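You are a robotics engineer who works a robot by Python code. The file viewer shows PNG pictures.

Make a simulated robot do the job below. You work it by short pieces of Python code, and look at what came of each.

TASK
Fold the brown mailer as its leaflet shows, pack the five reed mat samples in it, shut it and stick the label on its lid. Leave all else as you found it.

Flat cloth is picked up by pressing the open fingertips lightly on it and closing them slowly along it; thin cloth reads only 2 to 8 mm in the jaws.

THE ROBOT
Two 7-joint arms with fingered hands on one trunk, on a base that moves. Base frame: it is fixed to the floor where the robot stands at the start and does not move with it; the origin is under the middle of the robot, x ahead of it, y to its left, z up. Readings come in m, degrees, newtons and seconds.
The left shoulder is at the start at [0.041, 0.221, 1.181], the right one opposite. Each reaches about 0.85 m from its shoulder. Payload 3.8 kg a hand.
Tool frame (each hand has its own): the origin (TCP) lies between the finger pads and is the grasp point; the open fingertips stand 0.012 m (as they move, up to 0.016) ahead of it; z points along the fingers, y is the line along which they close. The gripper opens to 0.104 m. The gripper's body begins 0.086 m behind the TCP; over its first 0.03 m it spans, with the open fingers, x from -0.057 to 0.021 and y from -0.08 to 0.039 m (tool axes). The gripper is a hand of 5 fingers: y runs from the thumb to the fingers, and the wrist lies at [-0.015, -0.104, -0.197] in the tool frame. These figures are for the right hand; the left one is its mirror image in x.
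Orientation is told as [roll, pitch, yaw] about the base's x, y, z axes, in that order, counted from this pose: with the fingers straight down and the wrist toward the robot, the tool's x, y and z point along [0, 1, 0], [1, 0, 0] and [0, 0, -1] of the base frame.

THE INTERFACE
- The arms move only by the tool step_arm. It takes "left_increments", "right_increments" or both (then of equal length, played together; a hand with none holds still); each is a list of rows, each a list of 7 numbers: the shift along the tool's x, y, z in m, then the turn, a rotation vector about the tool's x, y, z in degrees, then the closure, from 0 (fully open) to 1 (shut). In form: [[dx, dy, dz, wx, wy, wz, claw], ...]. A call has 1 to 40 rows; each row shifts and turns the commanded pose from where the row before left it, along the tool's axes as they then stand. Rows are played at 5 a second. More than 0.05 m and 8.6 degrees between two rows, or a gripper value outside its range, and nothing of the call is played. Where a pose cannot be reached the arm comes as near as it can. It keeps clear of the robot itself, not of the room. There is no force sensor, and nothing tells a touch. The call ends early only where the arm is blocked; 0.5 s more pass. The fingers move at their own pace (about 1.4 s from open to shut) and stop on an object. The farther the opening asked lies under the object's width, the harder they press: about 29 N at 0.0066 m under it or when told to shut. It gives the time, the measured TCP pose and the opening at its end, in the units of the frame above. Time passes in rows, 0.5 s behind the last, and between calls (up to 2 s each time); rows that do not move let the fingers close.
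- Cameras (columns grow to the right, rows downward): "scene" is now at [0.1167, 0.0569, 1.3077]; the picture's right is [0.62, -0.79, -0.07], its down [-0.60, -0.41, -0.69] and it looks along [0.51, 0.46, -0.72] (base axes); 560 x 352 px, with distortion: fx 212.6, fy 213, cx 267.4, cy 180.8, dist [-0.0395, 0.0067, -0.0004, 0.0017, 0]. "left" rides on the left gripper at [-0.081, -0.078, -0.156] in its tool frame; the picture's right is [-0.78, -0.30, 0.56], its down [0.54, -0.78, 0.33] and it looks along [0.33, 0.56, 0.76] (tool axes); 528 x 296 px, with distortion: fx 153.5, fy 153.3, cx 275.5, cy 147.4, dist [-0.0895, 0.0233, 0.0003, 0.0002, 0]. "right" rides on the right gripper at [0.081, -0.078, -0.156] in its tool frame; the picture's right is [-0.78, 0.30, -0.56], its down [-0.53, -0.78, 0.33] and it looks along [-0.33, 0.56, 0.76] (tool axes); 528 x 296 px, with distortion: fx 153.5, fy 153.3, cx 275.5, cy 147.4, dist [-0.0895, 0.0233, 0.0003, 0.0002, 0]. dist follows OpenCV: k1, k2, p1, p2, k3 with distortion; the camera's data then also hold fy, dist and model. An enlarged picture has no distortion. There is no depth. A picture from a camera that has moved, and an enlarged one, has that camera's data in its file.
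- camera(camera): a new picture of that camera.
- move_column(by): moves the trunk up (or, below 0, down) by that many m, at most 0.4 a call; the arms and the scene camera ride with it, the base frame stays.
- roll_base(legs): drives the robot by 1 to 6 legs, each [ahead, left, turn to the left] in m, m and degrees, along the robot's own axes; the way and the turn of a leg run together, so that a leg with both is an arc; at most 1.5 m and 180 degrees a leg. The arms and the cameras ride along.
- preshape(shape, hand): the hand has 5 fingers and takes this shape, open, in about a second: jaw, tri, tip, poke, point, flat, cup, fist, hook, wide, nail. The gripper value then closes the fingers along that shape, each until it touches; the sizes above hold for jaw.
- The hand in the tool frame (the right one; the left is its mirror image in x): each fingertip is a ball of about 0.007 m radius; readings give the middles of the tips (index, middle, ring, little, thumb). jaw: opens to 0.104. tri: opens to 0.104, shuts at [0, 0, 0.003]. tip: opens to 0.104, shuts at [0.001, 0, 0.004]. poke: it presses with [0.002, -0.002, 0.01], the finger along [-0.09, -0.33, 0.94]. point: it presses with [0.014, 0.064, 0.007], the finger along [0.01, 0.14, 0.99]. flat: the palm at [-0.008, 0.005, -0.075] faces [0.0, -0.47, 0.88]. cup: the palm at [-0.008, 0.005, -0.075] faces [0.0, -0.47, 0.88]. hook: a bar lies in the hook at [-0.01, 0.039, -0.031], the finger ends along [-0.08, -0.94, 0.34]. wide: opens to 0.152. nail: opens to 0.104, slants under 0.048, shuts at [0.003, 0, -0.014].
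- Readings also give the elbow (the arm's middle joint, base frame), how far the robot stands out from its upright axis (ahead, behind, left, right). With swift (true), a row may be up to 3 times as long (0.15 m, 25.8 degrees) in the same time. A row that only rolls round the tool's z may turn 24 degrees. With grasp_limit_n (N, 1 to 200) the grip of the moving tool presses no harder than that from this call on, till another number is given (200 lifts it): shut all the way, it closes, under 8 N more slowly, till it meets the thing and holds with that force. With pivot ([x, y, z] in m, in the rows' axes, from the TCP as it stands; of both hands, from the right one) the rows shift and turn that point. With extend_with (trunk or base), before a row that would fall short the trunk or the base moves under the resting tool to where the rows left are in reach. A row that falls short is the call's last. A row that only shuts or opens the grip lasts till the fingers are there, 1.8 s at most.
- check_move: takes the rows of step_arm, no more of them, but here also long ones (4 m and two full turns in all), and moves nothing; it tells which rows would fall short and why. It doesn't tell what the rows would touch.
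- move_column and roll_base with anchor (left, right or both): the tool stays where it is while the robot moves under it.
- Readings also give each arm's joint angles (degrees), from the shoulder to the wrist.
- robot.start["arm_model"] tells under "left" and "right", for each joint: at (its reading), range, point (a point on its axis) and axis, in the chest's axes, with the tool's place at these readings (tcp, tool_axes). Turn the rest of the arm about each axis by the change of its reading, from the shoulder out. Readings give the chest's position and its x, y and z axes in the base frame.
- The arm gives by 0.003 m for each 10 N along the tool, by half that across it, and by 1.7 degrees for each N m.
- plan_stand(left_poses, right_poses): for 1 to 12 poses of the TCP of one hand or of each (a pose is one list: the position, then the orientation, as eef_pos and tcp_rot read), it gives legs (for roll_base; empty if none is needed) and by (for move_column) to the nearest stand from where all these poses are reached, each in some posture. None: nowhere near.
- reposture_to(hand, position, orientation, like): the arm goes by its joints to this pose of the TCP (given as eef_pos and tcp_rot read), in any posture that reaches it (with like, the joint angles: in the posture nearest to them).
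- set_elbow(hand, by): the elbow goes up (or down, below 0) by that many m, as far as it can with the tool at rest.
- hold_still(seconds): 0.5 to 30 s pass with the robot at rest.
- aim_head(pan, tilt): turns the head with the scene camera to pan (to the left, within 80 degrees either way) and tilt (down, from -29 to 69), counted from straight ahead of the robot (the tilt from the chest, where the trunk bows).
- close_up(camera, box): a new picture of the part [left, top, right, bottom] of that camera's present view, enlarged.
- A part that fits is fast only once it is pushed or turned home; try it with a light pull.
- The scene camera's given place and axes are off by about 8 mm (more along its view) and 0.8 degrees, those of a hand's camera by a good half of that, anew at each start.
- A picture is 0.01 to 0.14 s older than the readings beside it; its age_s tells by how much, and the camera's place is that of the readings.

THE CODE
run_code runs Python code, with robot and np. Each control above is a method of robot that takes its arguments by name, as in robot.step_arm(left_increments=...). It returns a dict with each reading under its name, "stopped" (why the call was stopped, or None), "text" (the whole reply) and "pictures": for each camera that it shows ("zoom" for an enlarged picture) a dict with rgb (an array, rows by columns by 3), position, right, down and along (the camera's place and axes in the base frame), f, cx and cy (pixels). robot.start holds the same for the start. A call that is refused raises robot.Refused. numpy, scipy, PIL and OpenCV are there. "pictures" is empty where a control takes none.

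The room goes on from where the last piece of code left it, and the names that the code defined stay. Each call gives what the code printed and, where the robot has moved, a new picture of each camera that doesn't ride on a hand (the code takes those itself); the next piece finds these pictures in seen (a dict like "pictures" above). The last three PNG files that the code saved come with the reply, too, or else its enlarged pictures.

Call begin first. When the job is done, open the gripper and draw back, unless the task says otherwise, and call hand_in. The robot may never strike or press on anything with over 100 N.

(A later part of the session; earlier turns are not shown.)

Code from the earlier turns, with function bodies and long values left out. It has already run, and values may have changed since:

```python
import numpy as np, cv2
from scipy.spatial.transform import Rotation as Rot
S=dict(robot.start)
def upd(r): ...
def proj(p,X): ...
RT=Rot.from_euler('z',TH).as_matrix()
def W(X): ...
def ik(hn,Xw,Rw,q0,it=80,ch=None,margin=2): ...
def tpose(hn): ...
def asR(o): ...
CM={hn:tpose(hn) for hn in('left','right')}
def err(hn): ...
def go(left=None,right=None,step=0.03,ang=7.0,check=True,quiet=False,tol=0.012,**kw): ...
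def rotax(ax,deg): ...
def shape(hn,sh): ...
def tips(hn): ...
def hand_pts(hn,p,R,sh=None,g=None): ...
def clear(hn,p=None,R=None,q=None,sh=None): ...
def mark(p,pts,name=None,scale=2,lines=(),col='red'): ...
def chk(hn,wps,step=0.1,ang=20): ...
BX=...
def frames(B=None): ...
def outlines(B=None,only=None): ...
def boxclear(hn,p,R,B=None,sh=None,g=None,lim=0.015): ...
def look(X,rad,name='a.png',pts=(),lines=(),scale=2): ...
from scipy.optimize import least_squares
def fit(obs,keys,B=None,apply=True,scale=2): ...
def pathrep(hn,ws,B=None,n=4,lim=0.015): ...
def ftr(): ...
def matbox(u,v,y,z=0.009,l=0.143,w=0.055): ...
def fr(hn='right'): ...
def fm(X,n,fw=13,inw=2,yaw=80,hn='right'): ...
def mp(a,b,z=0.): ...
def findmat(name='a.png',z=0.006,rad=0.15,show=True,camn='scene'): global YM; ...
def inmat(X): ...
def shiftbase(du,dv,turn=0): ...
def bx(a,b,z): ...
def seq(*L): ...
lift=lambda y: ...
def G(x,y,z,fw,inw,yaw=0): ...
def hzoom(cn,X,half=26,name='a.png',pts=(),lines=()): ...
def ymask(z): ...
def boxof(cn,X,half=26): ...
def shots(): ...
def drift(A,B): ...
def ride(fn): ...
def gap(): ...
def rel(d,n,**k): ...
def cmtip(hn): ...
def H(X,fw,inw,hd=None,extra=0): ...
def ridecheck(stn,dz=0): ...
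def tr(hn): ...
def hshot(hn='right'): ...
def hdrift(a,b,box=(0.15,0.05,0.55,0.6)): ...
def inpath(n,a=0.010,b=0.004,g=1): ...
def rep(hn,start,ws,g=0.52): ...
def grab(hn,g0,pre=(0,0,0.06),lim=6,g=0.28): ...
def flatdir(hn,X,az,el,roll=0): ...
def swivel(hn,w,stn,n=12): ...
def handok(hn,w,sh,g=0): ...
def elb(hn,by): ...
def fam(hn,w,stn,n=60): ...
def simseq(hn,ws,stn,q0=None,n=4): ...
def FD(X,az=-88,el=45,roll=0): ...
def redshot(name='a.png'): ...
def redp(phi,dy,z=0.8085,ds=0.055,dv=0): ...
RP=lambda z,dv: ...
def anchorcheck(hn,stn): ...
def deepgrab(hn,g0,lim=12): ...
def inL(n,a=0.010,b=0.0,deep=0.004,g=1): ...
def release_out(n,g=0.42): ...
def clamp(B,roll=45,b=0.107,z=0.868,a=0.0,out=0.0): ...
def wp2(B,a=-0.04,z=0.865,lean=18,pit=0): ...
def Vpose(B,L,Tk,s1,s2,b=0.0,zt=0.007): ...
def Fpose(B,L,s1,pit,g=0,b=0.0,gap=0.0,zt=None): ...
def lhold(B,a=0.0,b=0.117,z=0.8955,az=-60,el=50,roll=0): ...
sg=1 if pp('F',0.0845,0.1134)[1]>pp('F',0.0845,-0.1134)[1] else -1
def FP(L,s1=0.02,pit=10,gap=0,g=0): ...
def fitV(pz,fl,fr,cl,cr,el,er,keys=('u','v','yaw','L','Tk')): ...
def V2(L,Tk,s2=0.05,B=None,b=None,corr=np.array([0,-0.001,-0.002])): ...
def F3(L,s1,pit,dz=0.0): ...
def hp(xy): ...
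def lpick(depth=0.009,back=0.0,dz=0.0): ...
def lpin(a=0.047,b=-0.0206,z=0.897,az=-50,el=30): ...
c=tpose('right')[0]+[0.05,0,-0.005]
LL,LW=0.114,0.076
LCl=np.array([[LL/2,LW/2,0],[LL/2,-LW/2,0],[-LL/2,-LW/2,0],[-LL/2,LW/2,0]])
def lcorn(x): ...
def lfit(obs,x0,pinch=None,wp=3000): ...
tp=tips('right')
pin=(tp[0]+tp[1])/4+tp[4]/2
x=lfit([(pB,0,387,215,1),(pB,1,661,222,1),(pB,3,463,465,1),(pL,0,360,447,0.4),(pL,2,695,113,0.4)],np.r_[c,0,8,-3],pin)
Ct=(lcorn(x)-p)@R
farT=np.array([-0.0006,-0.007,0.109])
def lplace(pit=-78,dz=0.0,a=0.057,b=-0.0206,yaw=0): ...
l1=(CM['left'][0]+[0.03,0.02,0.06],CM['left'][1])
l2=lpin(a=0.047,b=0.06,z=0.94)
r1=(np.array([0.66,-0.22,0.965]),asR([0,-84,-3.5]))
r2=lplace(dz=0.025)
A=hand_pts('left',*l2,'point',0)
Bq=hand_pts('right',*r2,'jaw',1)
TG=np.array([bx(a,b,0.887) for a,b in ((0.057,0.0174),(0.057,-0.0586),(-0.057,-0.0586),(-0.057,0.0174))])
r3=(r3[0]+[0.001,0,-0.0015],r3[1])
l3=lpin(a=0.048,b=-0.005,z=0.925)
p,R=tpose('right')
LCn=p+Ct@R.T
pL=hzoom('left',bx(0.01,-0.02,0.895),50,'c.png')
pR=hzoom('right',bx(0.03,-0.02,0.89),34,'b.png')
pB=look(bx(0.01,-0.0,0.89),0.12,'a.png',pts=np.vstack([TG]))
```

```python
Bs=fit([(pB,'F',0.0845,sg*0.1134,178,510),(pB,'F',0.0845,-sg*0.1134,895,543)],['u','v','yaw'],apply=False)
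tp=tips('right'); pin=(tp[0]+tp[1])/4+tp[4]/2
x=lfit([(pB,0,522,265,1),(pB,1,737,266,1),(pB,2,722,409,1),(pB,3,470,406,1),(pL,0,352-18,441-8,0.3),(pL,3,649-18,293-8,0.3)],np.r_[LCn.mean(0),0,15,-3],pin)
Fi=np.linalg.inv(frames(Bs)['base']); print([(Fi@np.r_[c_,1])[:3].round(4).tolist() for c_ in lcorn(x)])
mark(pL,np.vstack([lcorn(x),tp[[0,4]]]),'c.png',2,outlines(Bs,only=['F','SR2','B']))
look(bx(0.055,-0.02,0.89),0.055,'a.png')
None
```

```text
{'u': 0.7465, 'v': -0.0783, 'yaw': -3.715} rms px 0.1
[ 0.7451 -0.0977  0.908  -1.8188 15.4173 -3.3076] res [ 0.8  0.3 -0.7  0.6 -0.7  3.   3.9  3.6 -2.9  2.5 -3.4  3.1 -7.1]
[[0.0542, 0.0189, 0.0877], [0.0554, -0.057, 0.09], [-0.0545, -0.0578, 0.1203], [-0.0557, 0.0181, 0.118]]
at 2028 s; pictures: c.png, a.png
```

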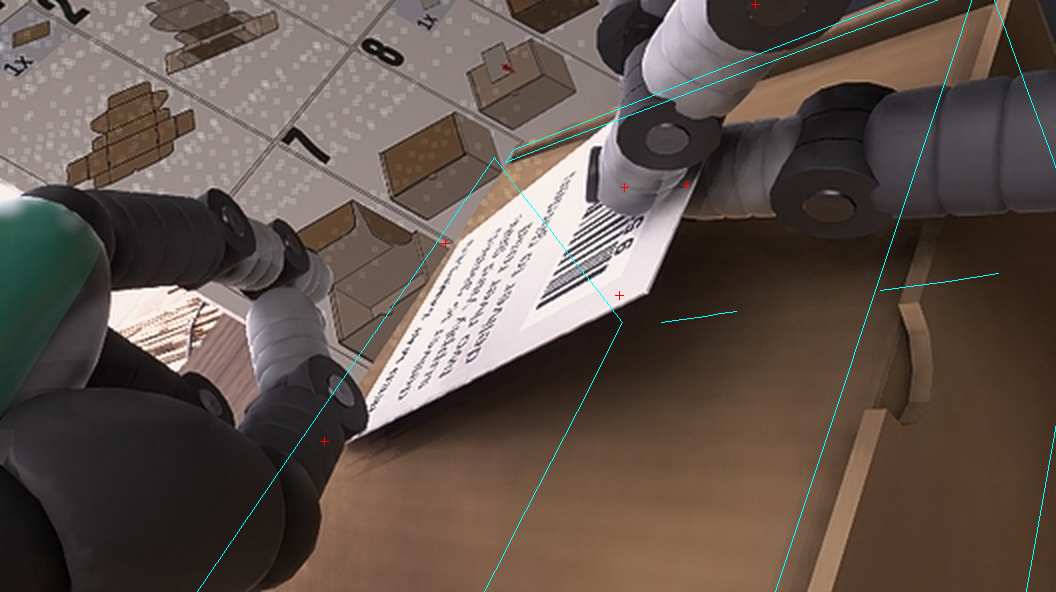

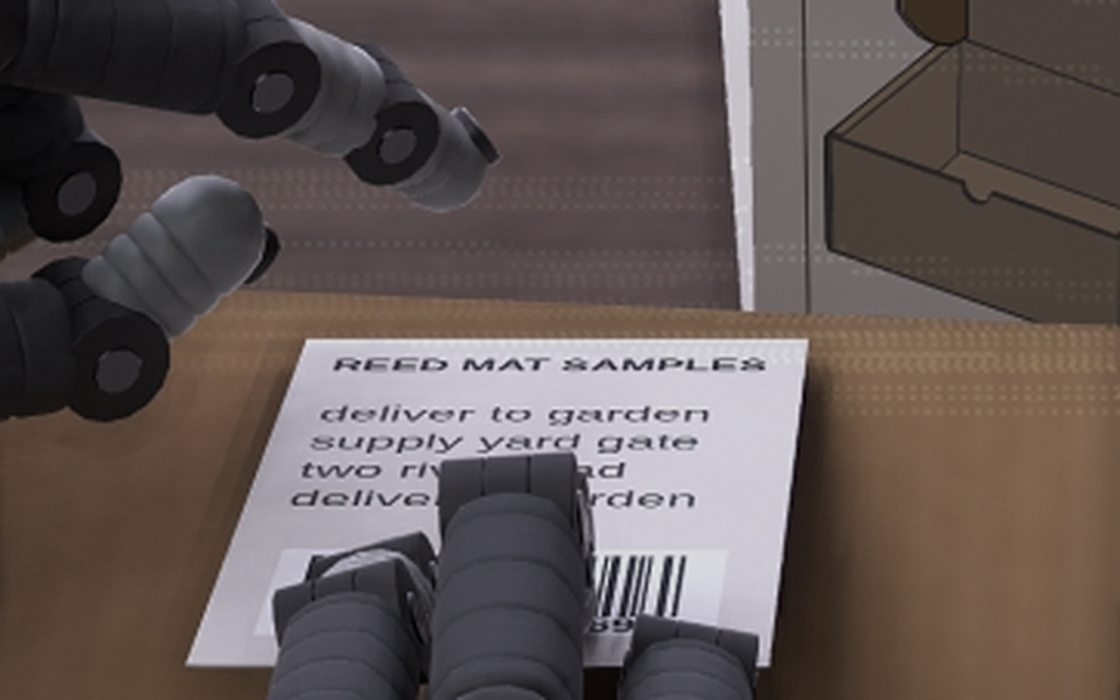

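```python
BX.update(u=0.7455,v=-0.0785,yaw=-3.75)
p,R=CM['right']; fc=p+R@farT; Q=rotax(rotax([0,0,1],BX['yaw'])@[1,0,0],1.8)@rotax([0,0,1],-0.3)
fc2=fc+[0.002,-0.001,-0.0055]; r4=(fc2-Q@R@farT,Q@R)
l4=lpin(a=0.049,b=-0.0195,z=0.908); l4=(l4[0]-[0.001,0.0005,0],l4[1])
go(right=[(*r4,None,3)],left=[(*l4,None,3)],quiet=True); tr('right'); tr('left'); print(S['right_fingertips'])
print((np.linalg.inv(frames()['base'])@np.r_[tips('left')[0],1]).round(4))
pL=hzoom('left',bx(0.01,-0.02,0.895),50,'c.png')
look(bx(0.045,-0.02,0.89),0.06,'a.png')
pB=look(bx(0.01,-0.0,0.89),0.12,'b.png')
```

```text
r tcp [697.1 -96.5 912. ] err [-1.   0.9  0.9] [ 0.2 -0.1  0.1] w 0.0 tipz [917.  916.7 919.6 918.7 907.7] tz [0.0041, 0.0034, -0.0657, -0.0694, 0.0021]
  l tcp [771.6 -49.3 877.1] err [ 1.2  0.1 -0.3] [ 0.2 -0.3  0.1] w 0.0 tipz [908.7 923.5 926.8 931.3 916.1] tz [-0.0008, -0.0577, -0.063, -0.0678, -0.027]
[[0.0095, 0.0055, 0.0041], [-0.0095, 0.0058, 0.0034], [-0.0248, -0.004, -0.0657], [-0.0371, -0.0052, -0.0694], [-0.0001, -0.004, 0.0021]]
[ 0.0469 -0.0195  0.1047  1.    ]
at 2029 s; pictures: scene, c.png, a.png, b.png
```

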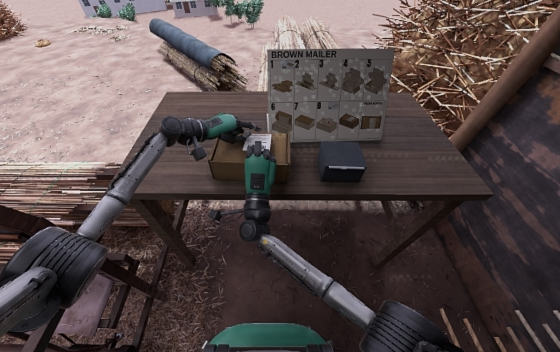

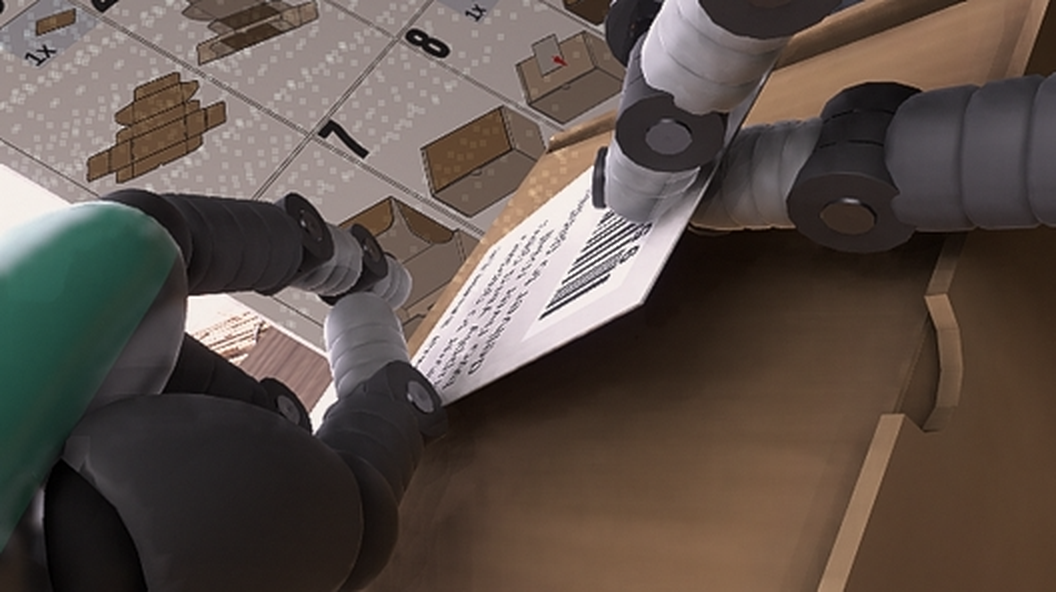

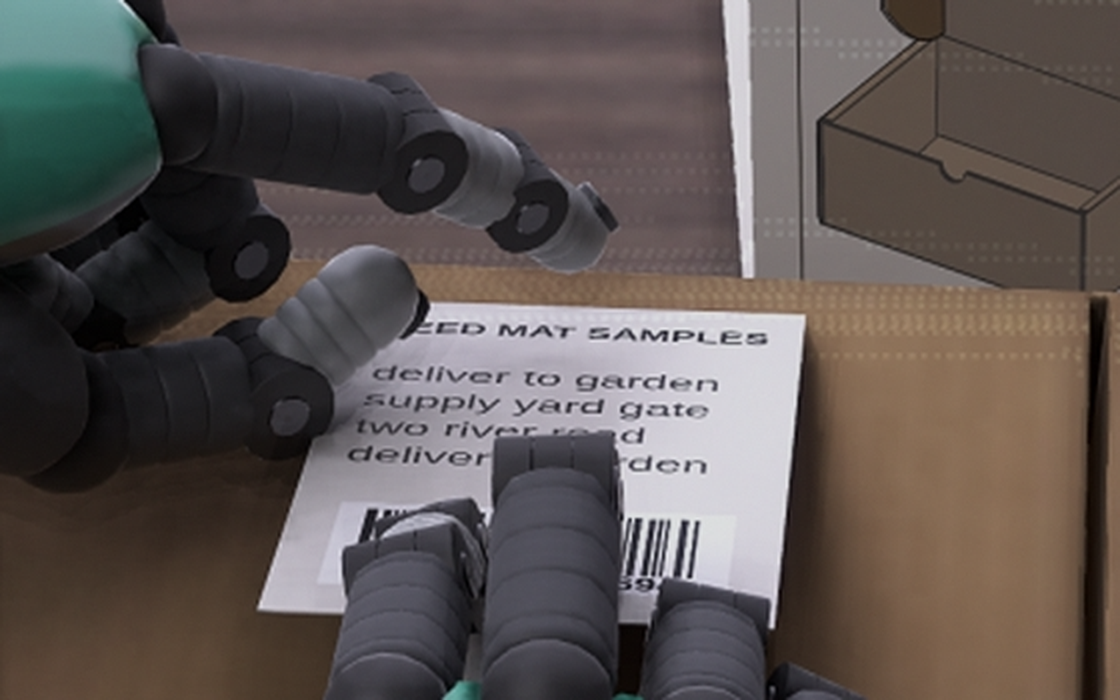

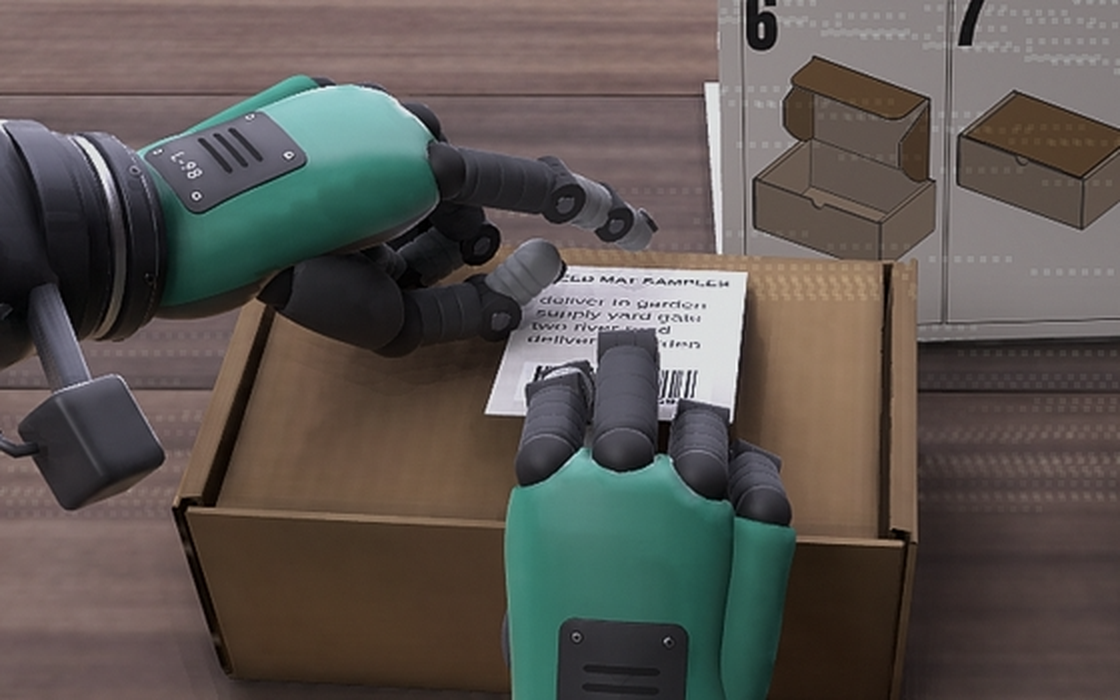

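```python
def lp2(z,a=0.0495,b=-0.0195,el=12,az=-55):
    w=lhold(BX,a=a,b=b,z=z,az=az,el=el); return (w[0]-[0.001,0.0005,0],w[1])
w=lp2(0.897); A=hand_pts('left',*w,'point',0);Bq=hand_pts('right',*tpose('right'),'jaw',1)
print('hh',float((np.linalg.norm(A[:,None,:3]-Bq[None,:,:3],axis=2)-A[:,None,3]-Bq[None,:,3]).min()))
pathrep('left',[lp2(0.908)])
go(left=[(*lp2(0.908),None,5)],quiet=True); tr('left')
for z in (0.900,0.897,0.895,0.893,0.891):
    go(left=[(*lp2(z),None,2)],quiet=True); tr('left'); print('   ',S['left_fingertips'][0],(np.linalg.inv(frames()['base'])@np.r_[tips('left')[0],1]).round(4))
    if tips('left')[0][2]-z>0.0022: break
tr('right')
pL=hzoom('left',bx(0.01,-0.02,0.895),55,'c.png')
look(bx(0.045,-0.02,0.89),0.06,'a.png')
```

```text
hh 0.04888435005685105
left {'L': (10, 0.25)} q [57, 21, -39, 60, 75, -61, -46] emax 0.0000
  l tcp [773.6 -41.4 896.9] err [1.6 0.4 1. ] [-0.2 -0.3  0.2] w 0.0 tipz [910.8 951.8 956.4 961.3 929.9] tz [-0.0008, -0.0577, -0.063, -0.0678, -0.027]
  l tcp [775.1 -41.4 889.9] err [3.1 0.5 2. ] [-0.2 -0.4  0.2] w 0.0 tipz [903.9 944.7 949.4 954.2 922.9] tz [-0.0008, -0.0577, -0.063, -0.0678, -0.027]
    [-0.0148, 0.0619, -0.0008] [ 0.0497 -0.0189  0.0999  1.    ]
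  r tcp [697.2 -96.2 912. ] err [-1.   1.2  0.9] [ 0.2 -0.1  0.2] w 0.0 tipz [916.6 916.7 919.7 918.8 907.7] tz [0.0042, 0.0034, -0.0657, -0.0694, 0.0021]
at 2031 s; pictures: scene, c.png, a.png
```

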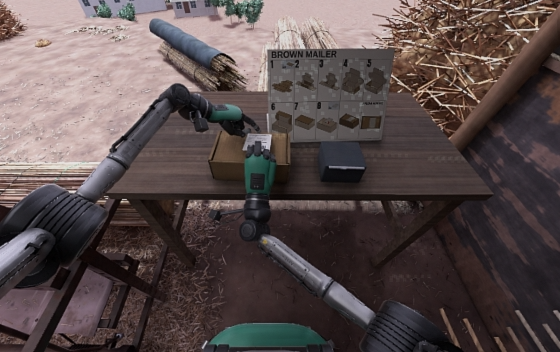

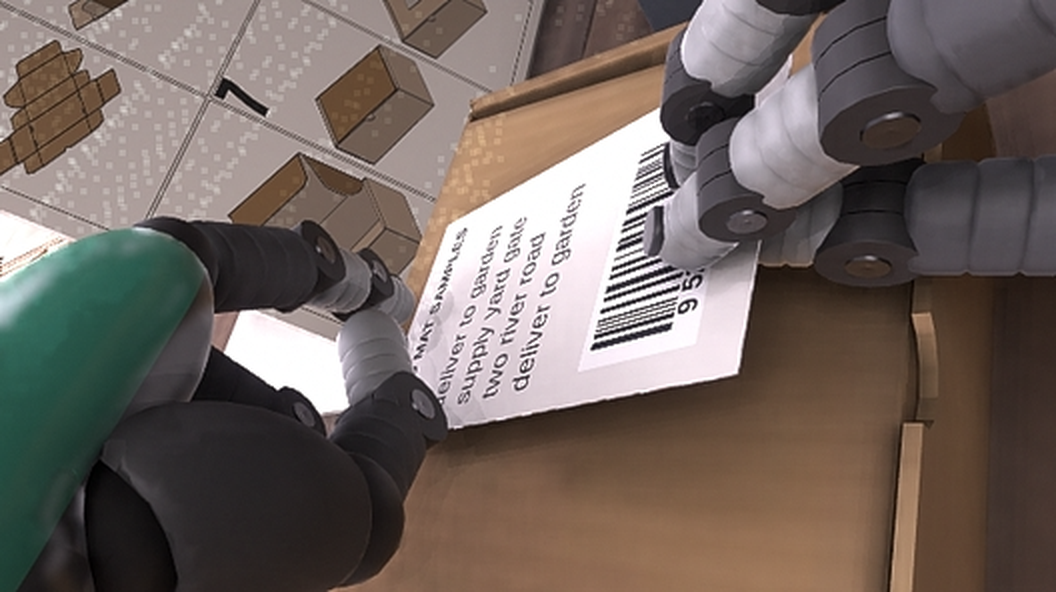

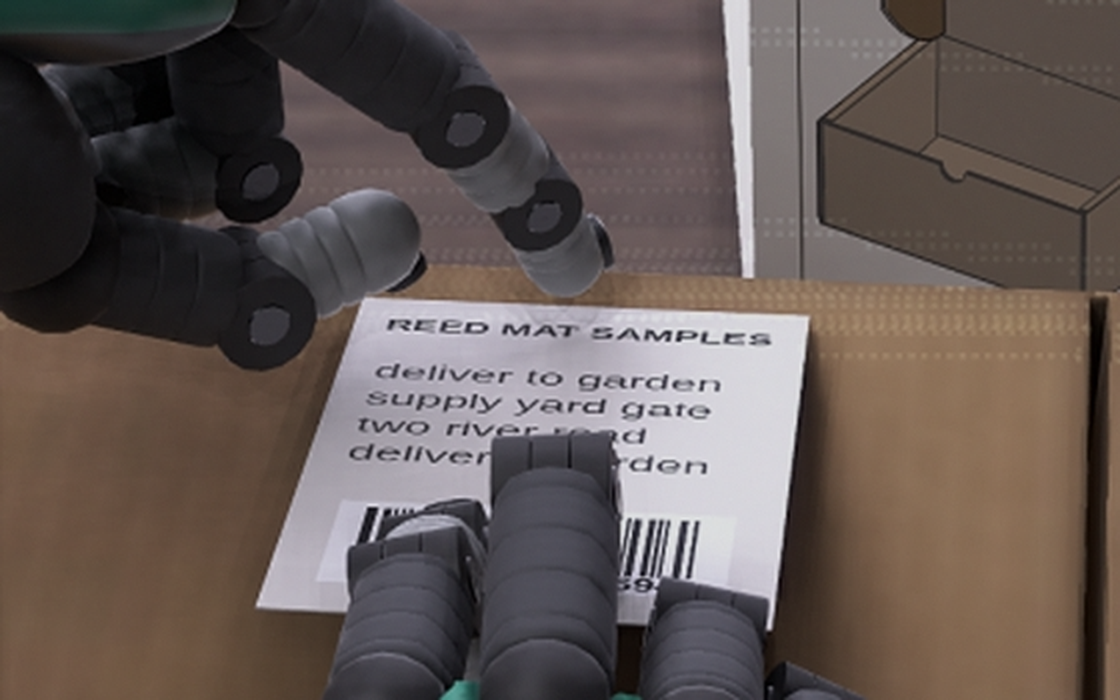

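```python
prev=None
for z in (0.896,0.8935,0.891,0.889,0.887,0.885):
    go(left=[(*lp2(z,a=0.0465),None,2)],quiet=True); t=tips('left')[0]; print(z,'tip',(np.linalg.inv(frames()['base'])@np.r_[t,1])[:3].round(4),round(t[2],4),S['left_fingertips'][0],(err('left')[0]*1000).round(1))
    if t[2]-z>0.0065: break
tr('right'); print(S['right_fingertips'])
pL=hzoom('left',bx(0.01,-0.02,0.895),55,'c.png')
look(bx(0.045,-0.02,0.89),0.06,'a.png')
```

```text
0.896 tip [ 0.0456 -0.0192  0.0952] 0.8992 [-0.0148, 0.0619, -0.0008] [2.  0.2 1.3]
0.8935 tip [ 0.0472 -0.0199  0.0923] 0.8963 [-0.0141, 0.0634, -0.0008] [2.1 0.3 0.5]
0.891 tip [ 0.0449 -0.0192  0.0901] 0.8941 [-0.0139, 0.0628, -0.0013] [0.1 0.5 0.5]
0.889 tip [ 0.0464 -0.0195  0.0894] 0.8934 [-0.0131, 0.0637, -0.0002] [0.3 0.6 2.6]
0.887 tip [ 0.0451 -0.0195  0.0887] 0.8927 [-0.014, 0.0626, -0.0001] [0.3 0.2 4. ]
0.885 tip [ 0.0481 -0.0203  0.0884] 0.8924 [-0.0138, 0.0645, -0.0014] [2.  0.2 3.7]
  r tcp [696.8 -96.1 912.2] err [-1.3  1.2  1.1] [ 0.2 -0.1  0.2] w 0.0 tipz [916.8 915.6 919.9 919.  907.9] tz [0.0042, 0.0037, -0.0657, -0.0694, 0.0021]
[[0.0091, 0.0052, 0.0042], [-0.0094, 0.0045, 0.0037], [-0.0248, -0.004, -0.0657], [-0.0371, -0.0052, -0.0694], [-0.0001, -0.004, 0.0021]]
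at 2036 s; pictures: scene, c.png, a.png
```

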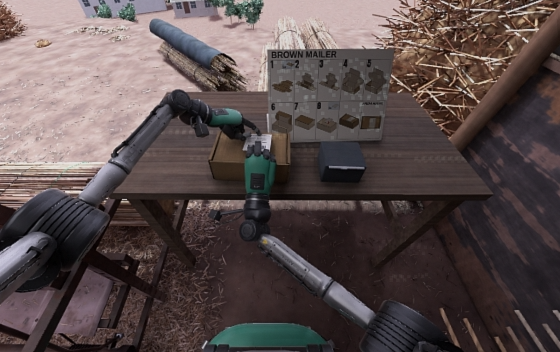

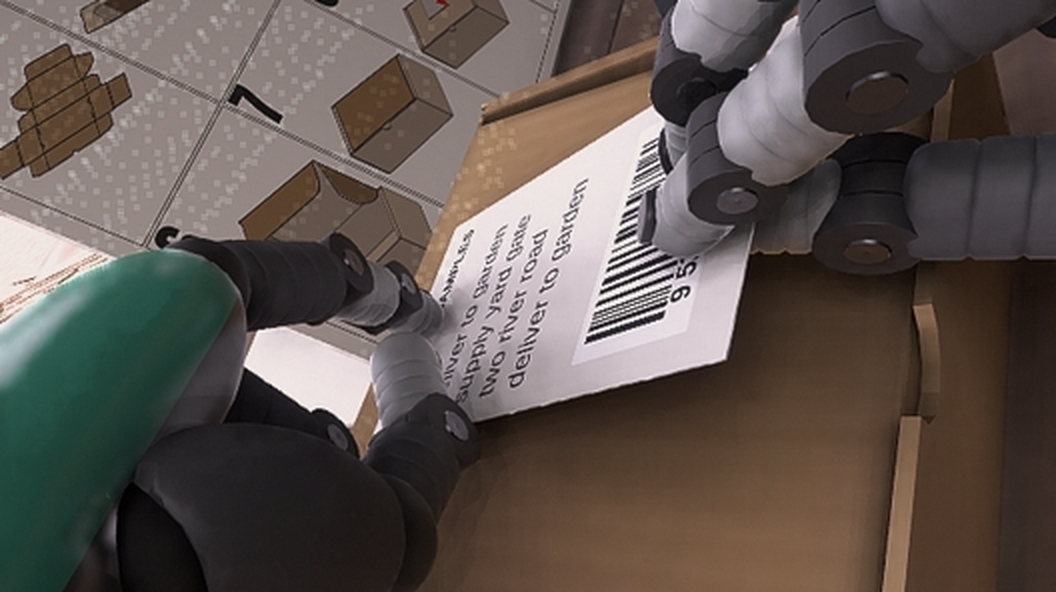

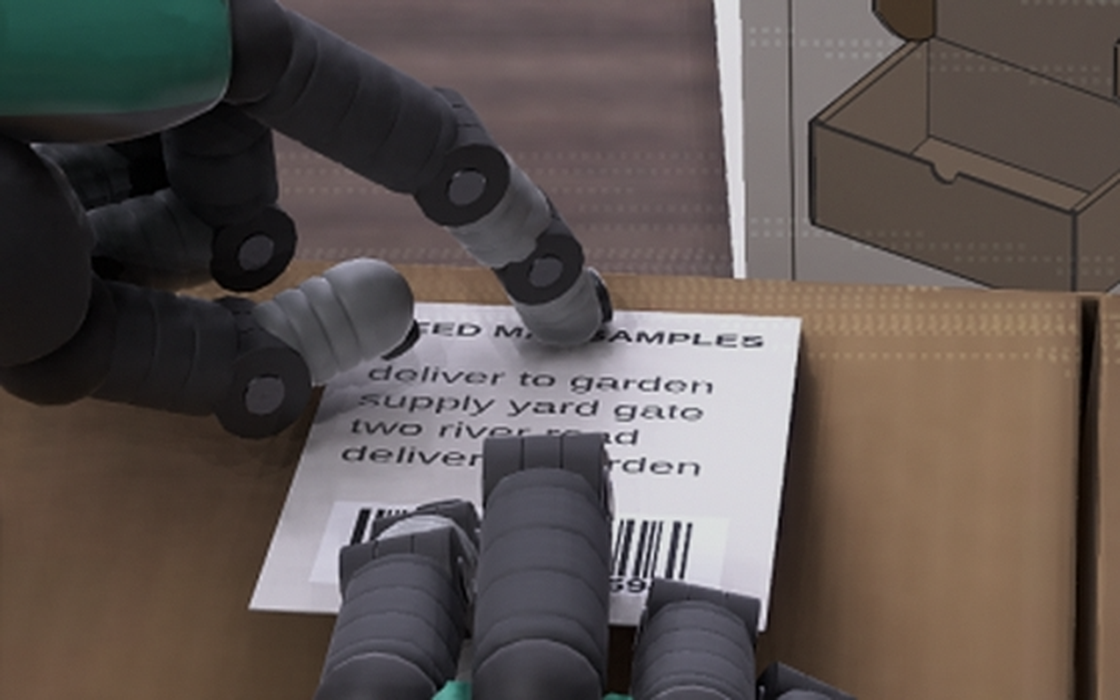

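```python
p,R=CM['right']; ba=rotax([0,0,1],BX['yaw'])@[-1.,0,0]
go(right=[(p+[0,0,0.003],R,0.93,2),(None,None,0.93,1)],quiet=True); tr('right')
go(right=[(p+[0,0,0.003]+0.008*ba,R,None,3),(p+[0,0,0.003]+0.018*ba,R,None,4),(p+[0,0,0.006]+0.04*ba,R,None,3)],quiet=True); tr('right'); tr('left')
pL=hzoom('left',bx(0.0,-0.02,0.89),62,'c.png')
pB=look(bx(0.0,-0.0,0.89),0.11,'a.png',pts=TG)
```

```text
r tcp [696.6 -95.2 914.9] err [-1.5  2.2  0.8] [ 0.2 -0.1  0.3] w 0.0079 tipz [924.4 924.9 922.6 921.6 903.8] tz [0.0037, 0.004, -0.0657, -0.0694, 0.0021]
  r tcp [658.1 -93.9 918.7] err [-0.1  0.8  1.6] [ 0.2 -0.1  0.2] w 0.0058 tipz [929.5 928.7 921.8 921.8 908. ] tz [0.0036, 0.004, -0.0566, -0.0618, 0.0033]
  l tcp [770.6 -41.5 876.4] err [1.6 0.2 3.5] [-0.6 -0.5  0.3] w 0.0001 tipz [890.6 931.1 935.7 940.5 908.3] tz [-0.0005, -0.0577, -0.063, -0.0678, -0.0258]
at 2040 s; pictures: scene, c.png, a.png
```

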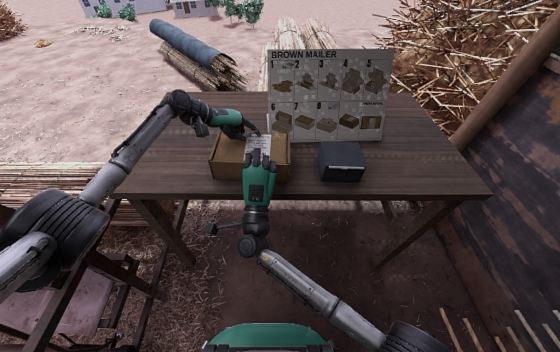

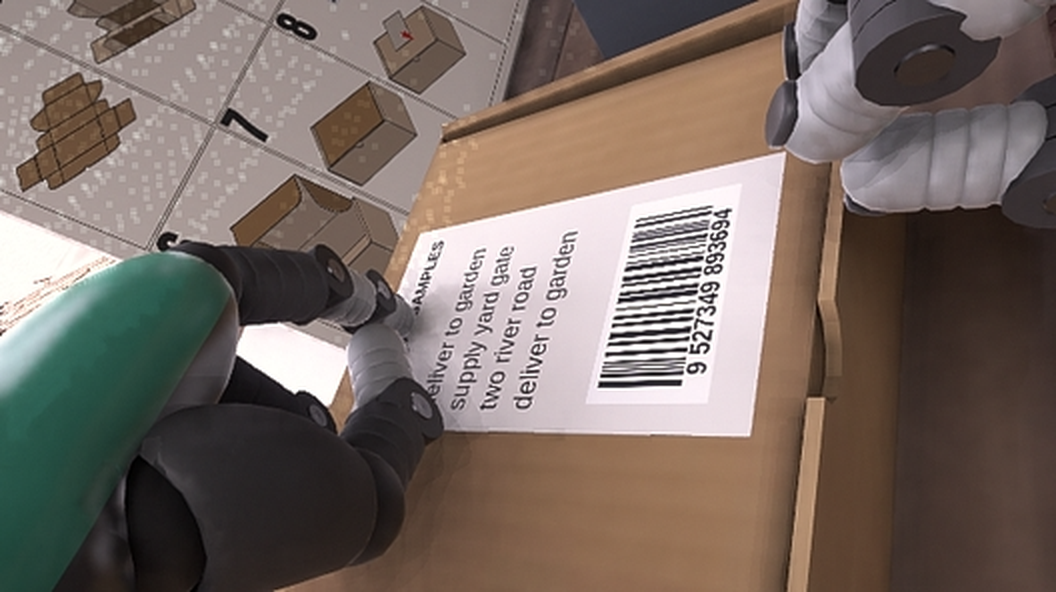

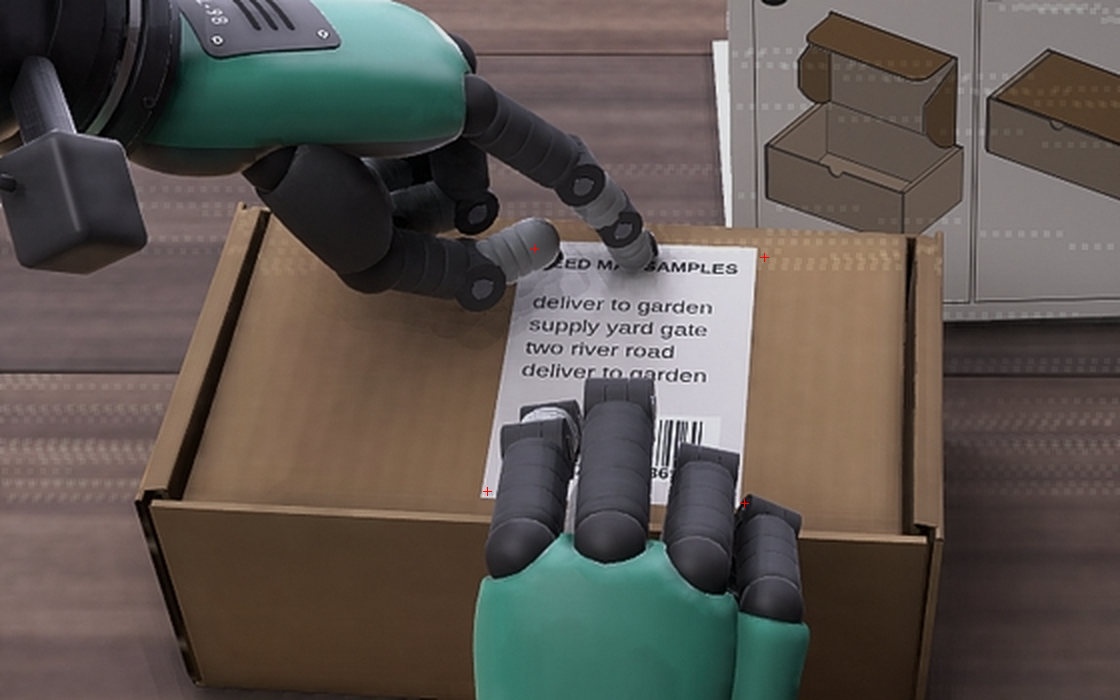

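```python
p,R=CM['right']; wr=[(p+[-0.03,-0.02,0.02],R),(np.array([0.58,-0.30,0.97]),asR([0,-70,-5]))]
pathrep('right',wr); go(right=wr)
def dab(a,b,hold=4):
    zc=0.8855-(0.0465-a)*0.028
    pl_,Rl=CM['left']
    go(left=[(np.r_[pl_[:2],lp2(0.903)[0][2]],Rl,None,2),(*lp2(0.903,a=a,b=b),None,2),(*lp2(zc+0.007,a=a,b=b),None,2),(*lp2(zc,a=a,b=b),None,2),(None,None,None,hold)],quiet=True)
    t=tips('left')[0]; print((a,b),'tip',(np.linalg.inv(frames()['base'])@np.r_[t,1])[:3].round(4),'over %.1f'%((t[2]-zc)*1000),(err('left')[0]*1000).round(1))
dab(0.0,-0.0195,8)
pB=look(bx(0.0,-0.0,0.89),0.11,'a.png',pts=TG)
```

```text
right {} q [-13, 36, -28, 127, -92, -48, 103] emax 0.0002
right T [ 0.5789 -0.2989  0.9709] [  0.6 -70.2  -5.4] w 0.0058 q [-13, 36, -29, 128, -92, -48, 103] el [ 0.11 -0.51  0.96] t 2042.6
   err mm [-1.1  1.1  0.9] deg [ 0.2 -0.2  0.2]
(0.0, -0.0195) tip [-0.0005 -0.0196  0.0861] over 5.9 [1.  0.6 4. ]
at 2046 s; pictures: scene, a.png
```

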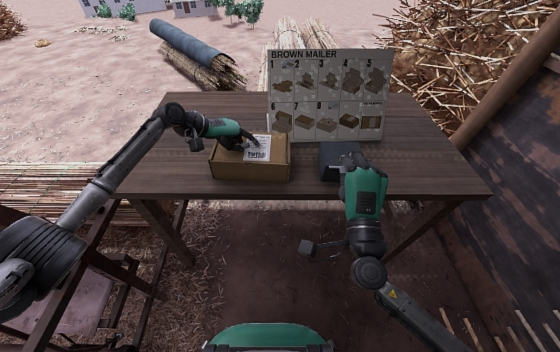

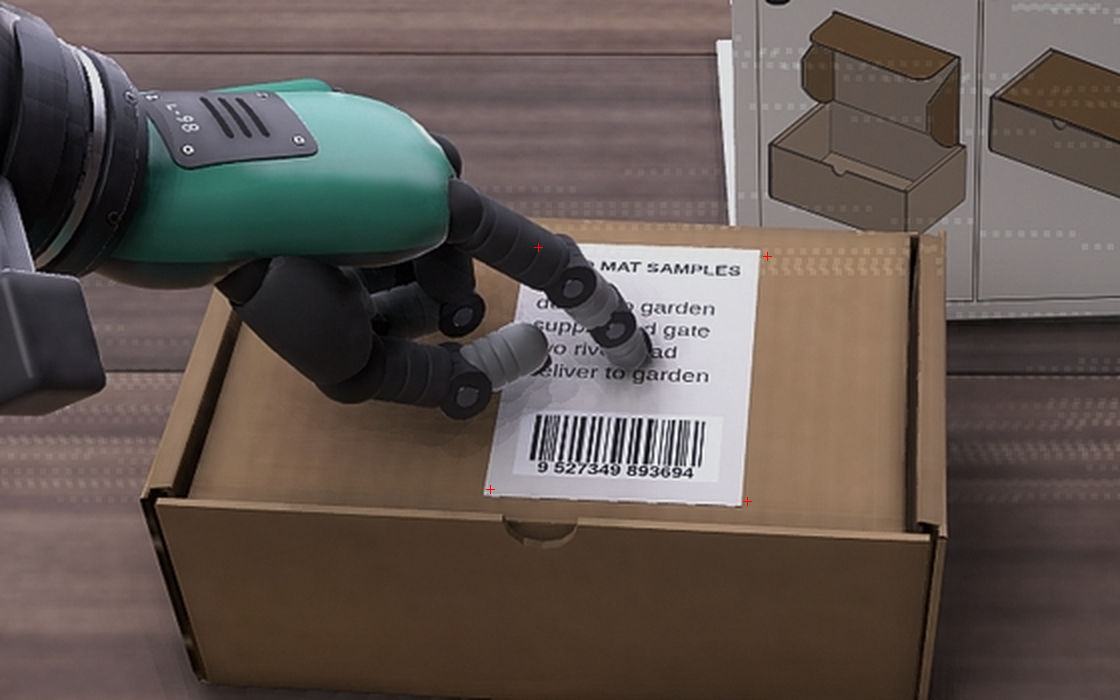

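```python
def dab(a,b,hold=5,el=6,az=-55):
    zc=0.8855-(0.0465-a)*0.028
    pl_,Rl=CM['left']; k=dict(a=a,b=b,el=el,az=az)
    go(left=[(pl_+[0,0,0.018],Rl,None,2),(*lp2(0.903,**k),None,3),(*lp2(zc+0.007,**k),None,2),(*lp2(zc,**k),None,2),(None,None,None,hold)],quiet=True)
    t=tips('left')[0]; print((a,b),'tip',(np.linalg.inv(frames()['base'])@np.r_[t,1])[:3].round(4),'over %.1f'%((t[2]-zc)*1000),(err('left')[0]*1000).round(1),S['left_joint angles'],{k:float(v) for k,v in clear('left')[2].items() if v<0.07})
pts_=[(-0.042,-0.0195),(-0.042,0.006),(0.0,0.006),(0.042,0.006),(0.042,-0.045),(0.0,-0.045),(-0.042,-0.045)]
for a,b in pts_:
    w=lp2(0.885,a=a,b=b,el=6); q,e=ik('left',W(w[0]),RT@w[1],S['left_joint angles']); print(q.round(0),round(e,4))
for a,b in pts_: dab(a,b)
pB=look(bx(0.0,-0.0,0.89),0.11,'a.png',pts=TG)
```

```text
[ 45.  32. -40.  88.  68. -64. -29.] 0.0001
[ 45.  34. -38.  87.  70. -64. -32.] 0.0001
[ 51.  28. -39.  74.  71. -65. -38.] 0.0
[ 59.  21. -40.  58.  72. -64. -45.] 0.0
[ 59.  17. -42.  59.  69. -62. -40.] 0.0
[ 52.  24. -42.  75.  67. -63. -32.] 0.0001
[ 46.  30. -42.  88.  65. -63. -26.] 0.0002
(-0.042, -0.0195) tip [-0.0416 -0.0211  0.0841] over 5.1 [ 1.6 -0.9  3.3] [45.4, 32.5, -40.4, 88.0, 68.0, -62.6, -28.9] {}
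(-0.042, 0.006) tip [-0.0412  0.0051  0.0831] over 4.0 [ 2.  -0.3  2.3] [44.4, 34.9, -38.4, 87.8, 70.6, -63.2, -31.9] {}
(0.0, 0.006) tip [0.0002 0.0056 0.0848] over 4.6 [1.6 0.4 2.7] [51.0, 28.5, -39.1, 74.6, 71.4, -63.9, -38.1] {}
(0.042, 0.006) tip [0.0422 0.0058 0.0875] over 6.1 [1.6 0.5 4.1] [58.3, 21.4, -39.0, 58.6, 72.3, -64.1, -45.7] {}
(0.042, -0.045) tip [ 0.042  -0.0445  0.0871] over 5.7 [1.3 1.2 3.8] [59.1, 17.7, -42.7, 59.5, 69.5, -61.6, -39.9] {}
(0.0, -0.045) tip [ 0.0002 -0.0442  0.0846] over 4.4 [1.5 1.5 2.3] [52.1, 24.4, -42.4, 75.5, 67.1, -62.3, -32.2] {}
(-0.042, -0.045) tip [-0.0424 -0.0452  0.0826] over 3.6 [0.9 0.6 1.7] [46.0, 30.0, -41.8, 88.3, 65.0, -62.4, -25.9] {}
at 2067 s; pictures: scene, a.png
```

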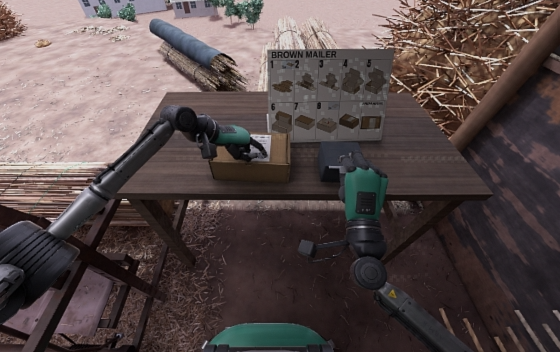

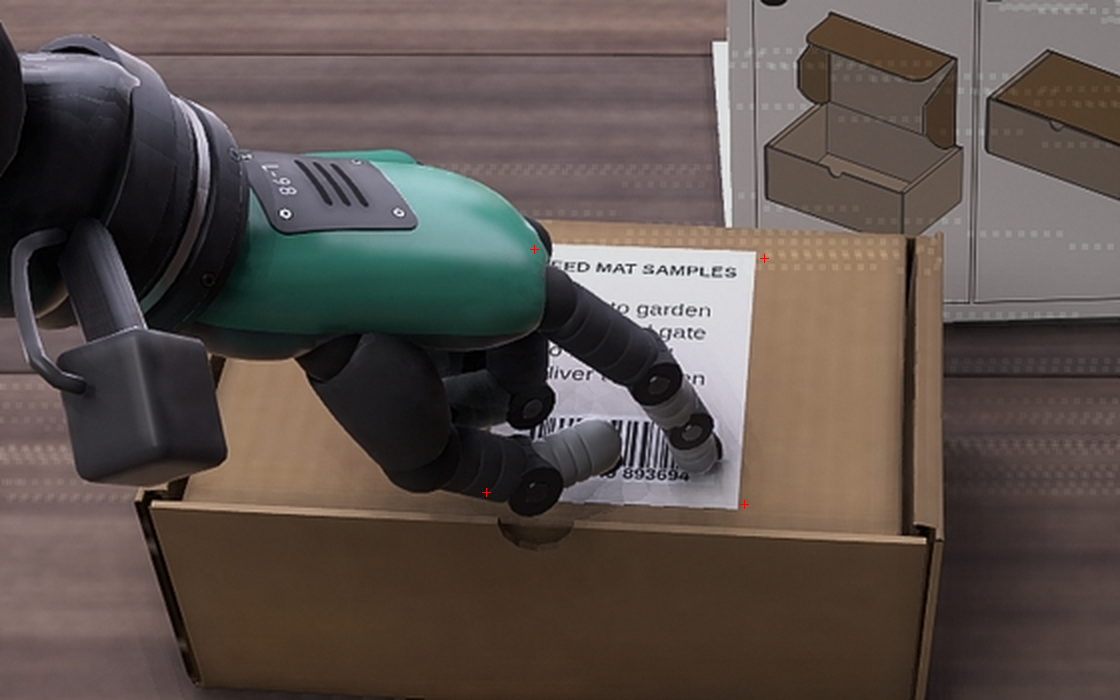

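```python
k=dict(a=0.0,b=-0.0195,el=6,az=-55); zc=0.8825
pl_,Rl=CM['left']
go(left=[(pl_+[0,0,0.018],Rl,None,2),(*lp2(0.903,**k),None,3),(*lp2(zc+0.009,**k),None,2),(*lp2(zc,**k),None,3),(None,None,None,14)],quiet=True); tr('left')
p0=look(bx(0.0,-0.0,0.89),0.11,'a.png')
k2=dict(k); k2['b']=-0.0075
go(left=[(*lp2(zc+0.002,**k),None,1),(*lp2(zc+0.002,**k2),None,6)],quiet=True); tr('left'); print((np.linalg.inv(frames()['base'])@np.r_[tips('left')[0],1])[:3].round(4))
p1=look(bx(0.0,-0.0,0.89),0.11,'b.png')
```

```text
l tcp [721.6 -38.2 880.9] err [-0.6 -0.3  4. ] [-0.7 -0.8  0.3] w 0.0001 tipz [888.8 937.3 942.3 947.2 910.2] tz [-0.0003, -0.0577, -0.063, -0.0678, -0.0258]
  l tcp [724.6 -26.7 882.4] err [ 1.7 -0.8  3.5] [-0.4 -0.5  0.1] w 0.0001 tipz [889.3 938.9 943.9 948.8 911.5] tz [0.0002, -0.0577, -0.063, -0.0678, -0.0258]
[-0.001  -0.0086  0.0853]
at 2073 s; pictures: scene, a.png, b.png
```

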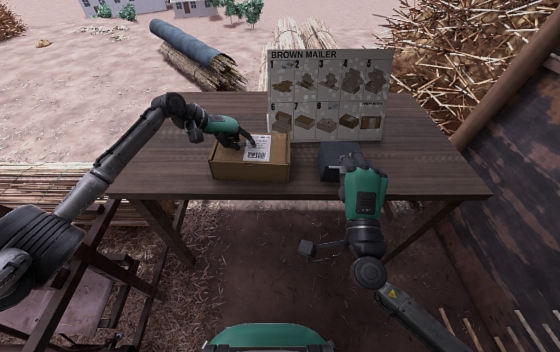

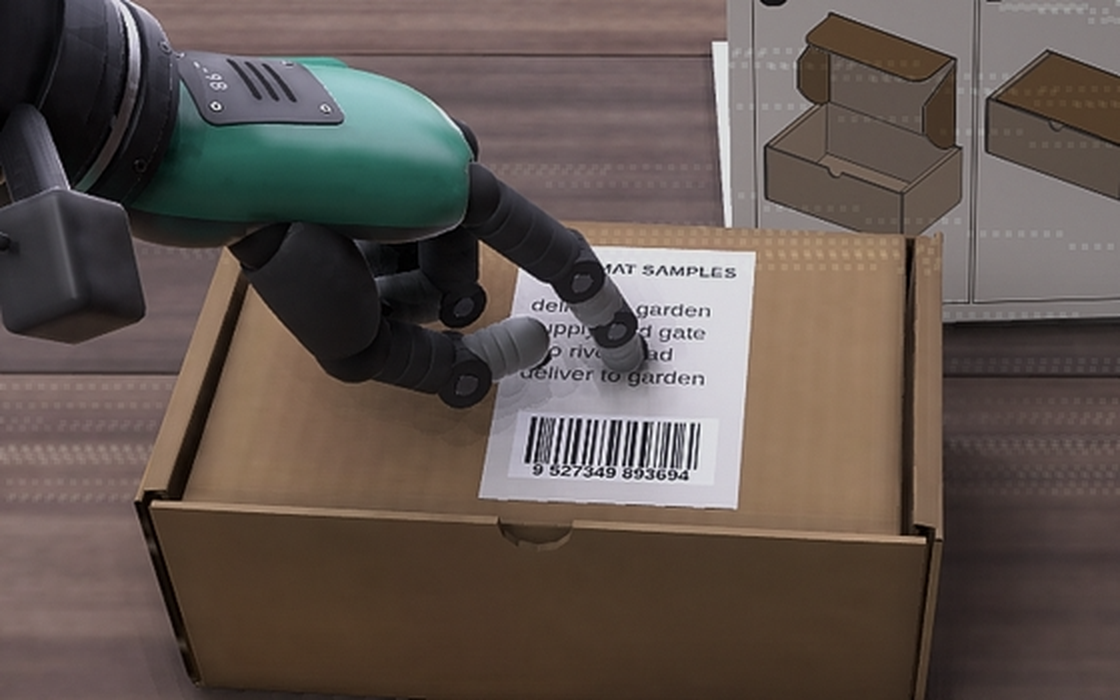

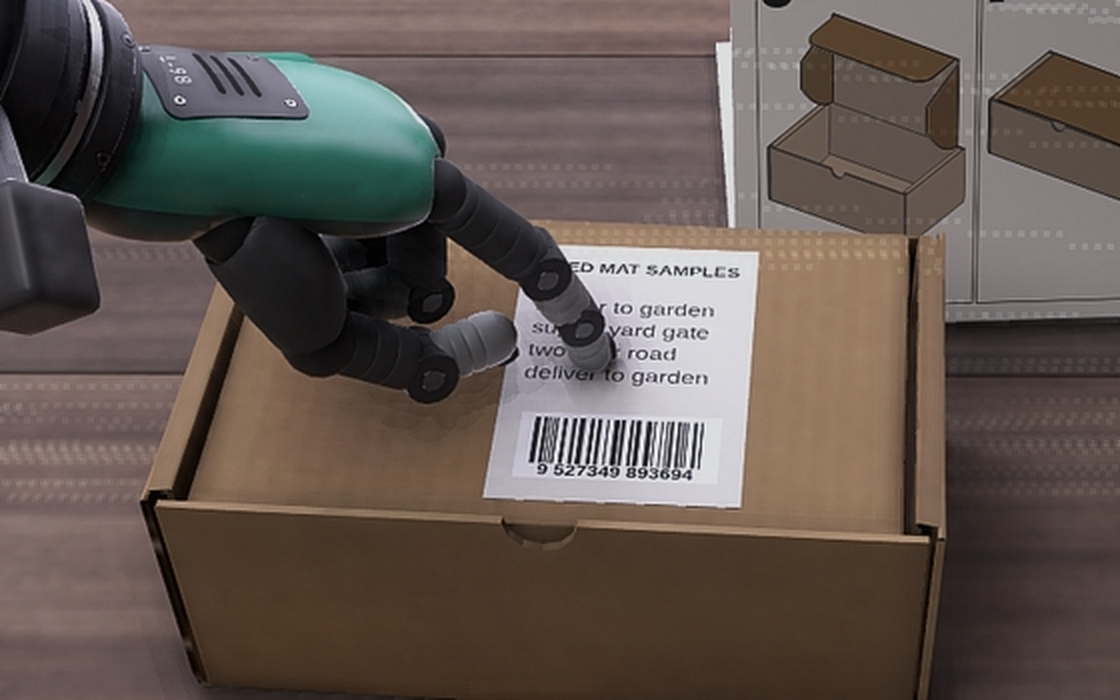

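```python
pl_,Rl=CM['left']
wl=[(pl_+[0,0,0.04],Rl),(np.array([0.57,0.12,0.97]),asR([0,-25,-40]))]
pathrep('left',wl); print(chk('left',wl))
go(left=wl)
shape('left','jaw'); shape('right','jaw')
go(left=[(None,None,0,1)],right=[(None,None,0,1)],quiet=True,grasp_limit_n=200)
print({h:{k:float(v) for k,v in clear(h)[2].items() if v<0.1} for h in('left','right')})
upd(robot.hold_still(seconds=15))
pB=look(bx(0.0,-0.0,0.86),0.13,'a.png')
pL=hzoom('left',bx(0.0,0,0.86),55,'c.png')
pR=hzoom('right',bx(0.0,0,0.86),60,'b.png')
```

```text
left {'L': (-3, 0.25)} q [-22, 68, 18, 126, 90, -34, -24] emax 0.0001
every row is in reach
left T [0.5699 0.1195 0.971 ] [  0.5 -25.4 -40.3] w 0.0957 q [-20, 64, 18, 127, 87, -38, -24] el [0.13 0.36 1.08] t 2075.9
   err mm [-0.1 -0.5  1. ] deg [ 0.1 -0.6 -0.1]
{'left': {}, 'right': {'disp': 0.056, 'trestle': 0.091}}
at 2093 s; pictures: scene, a.png, c.png, b.png
```

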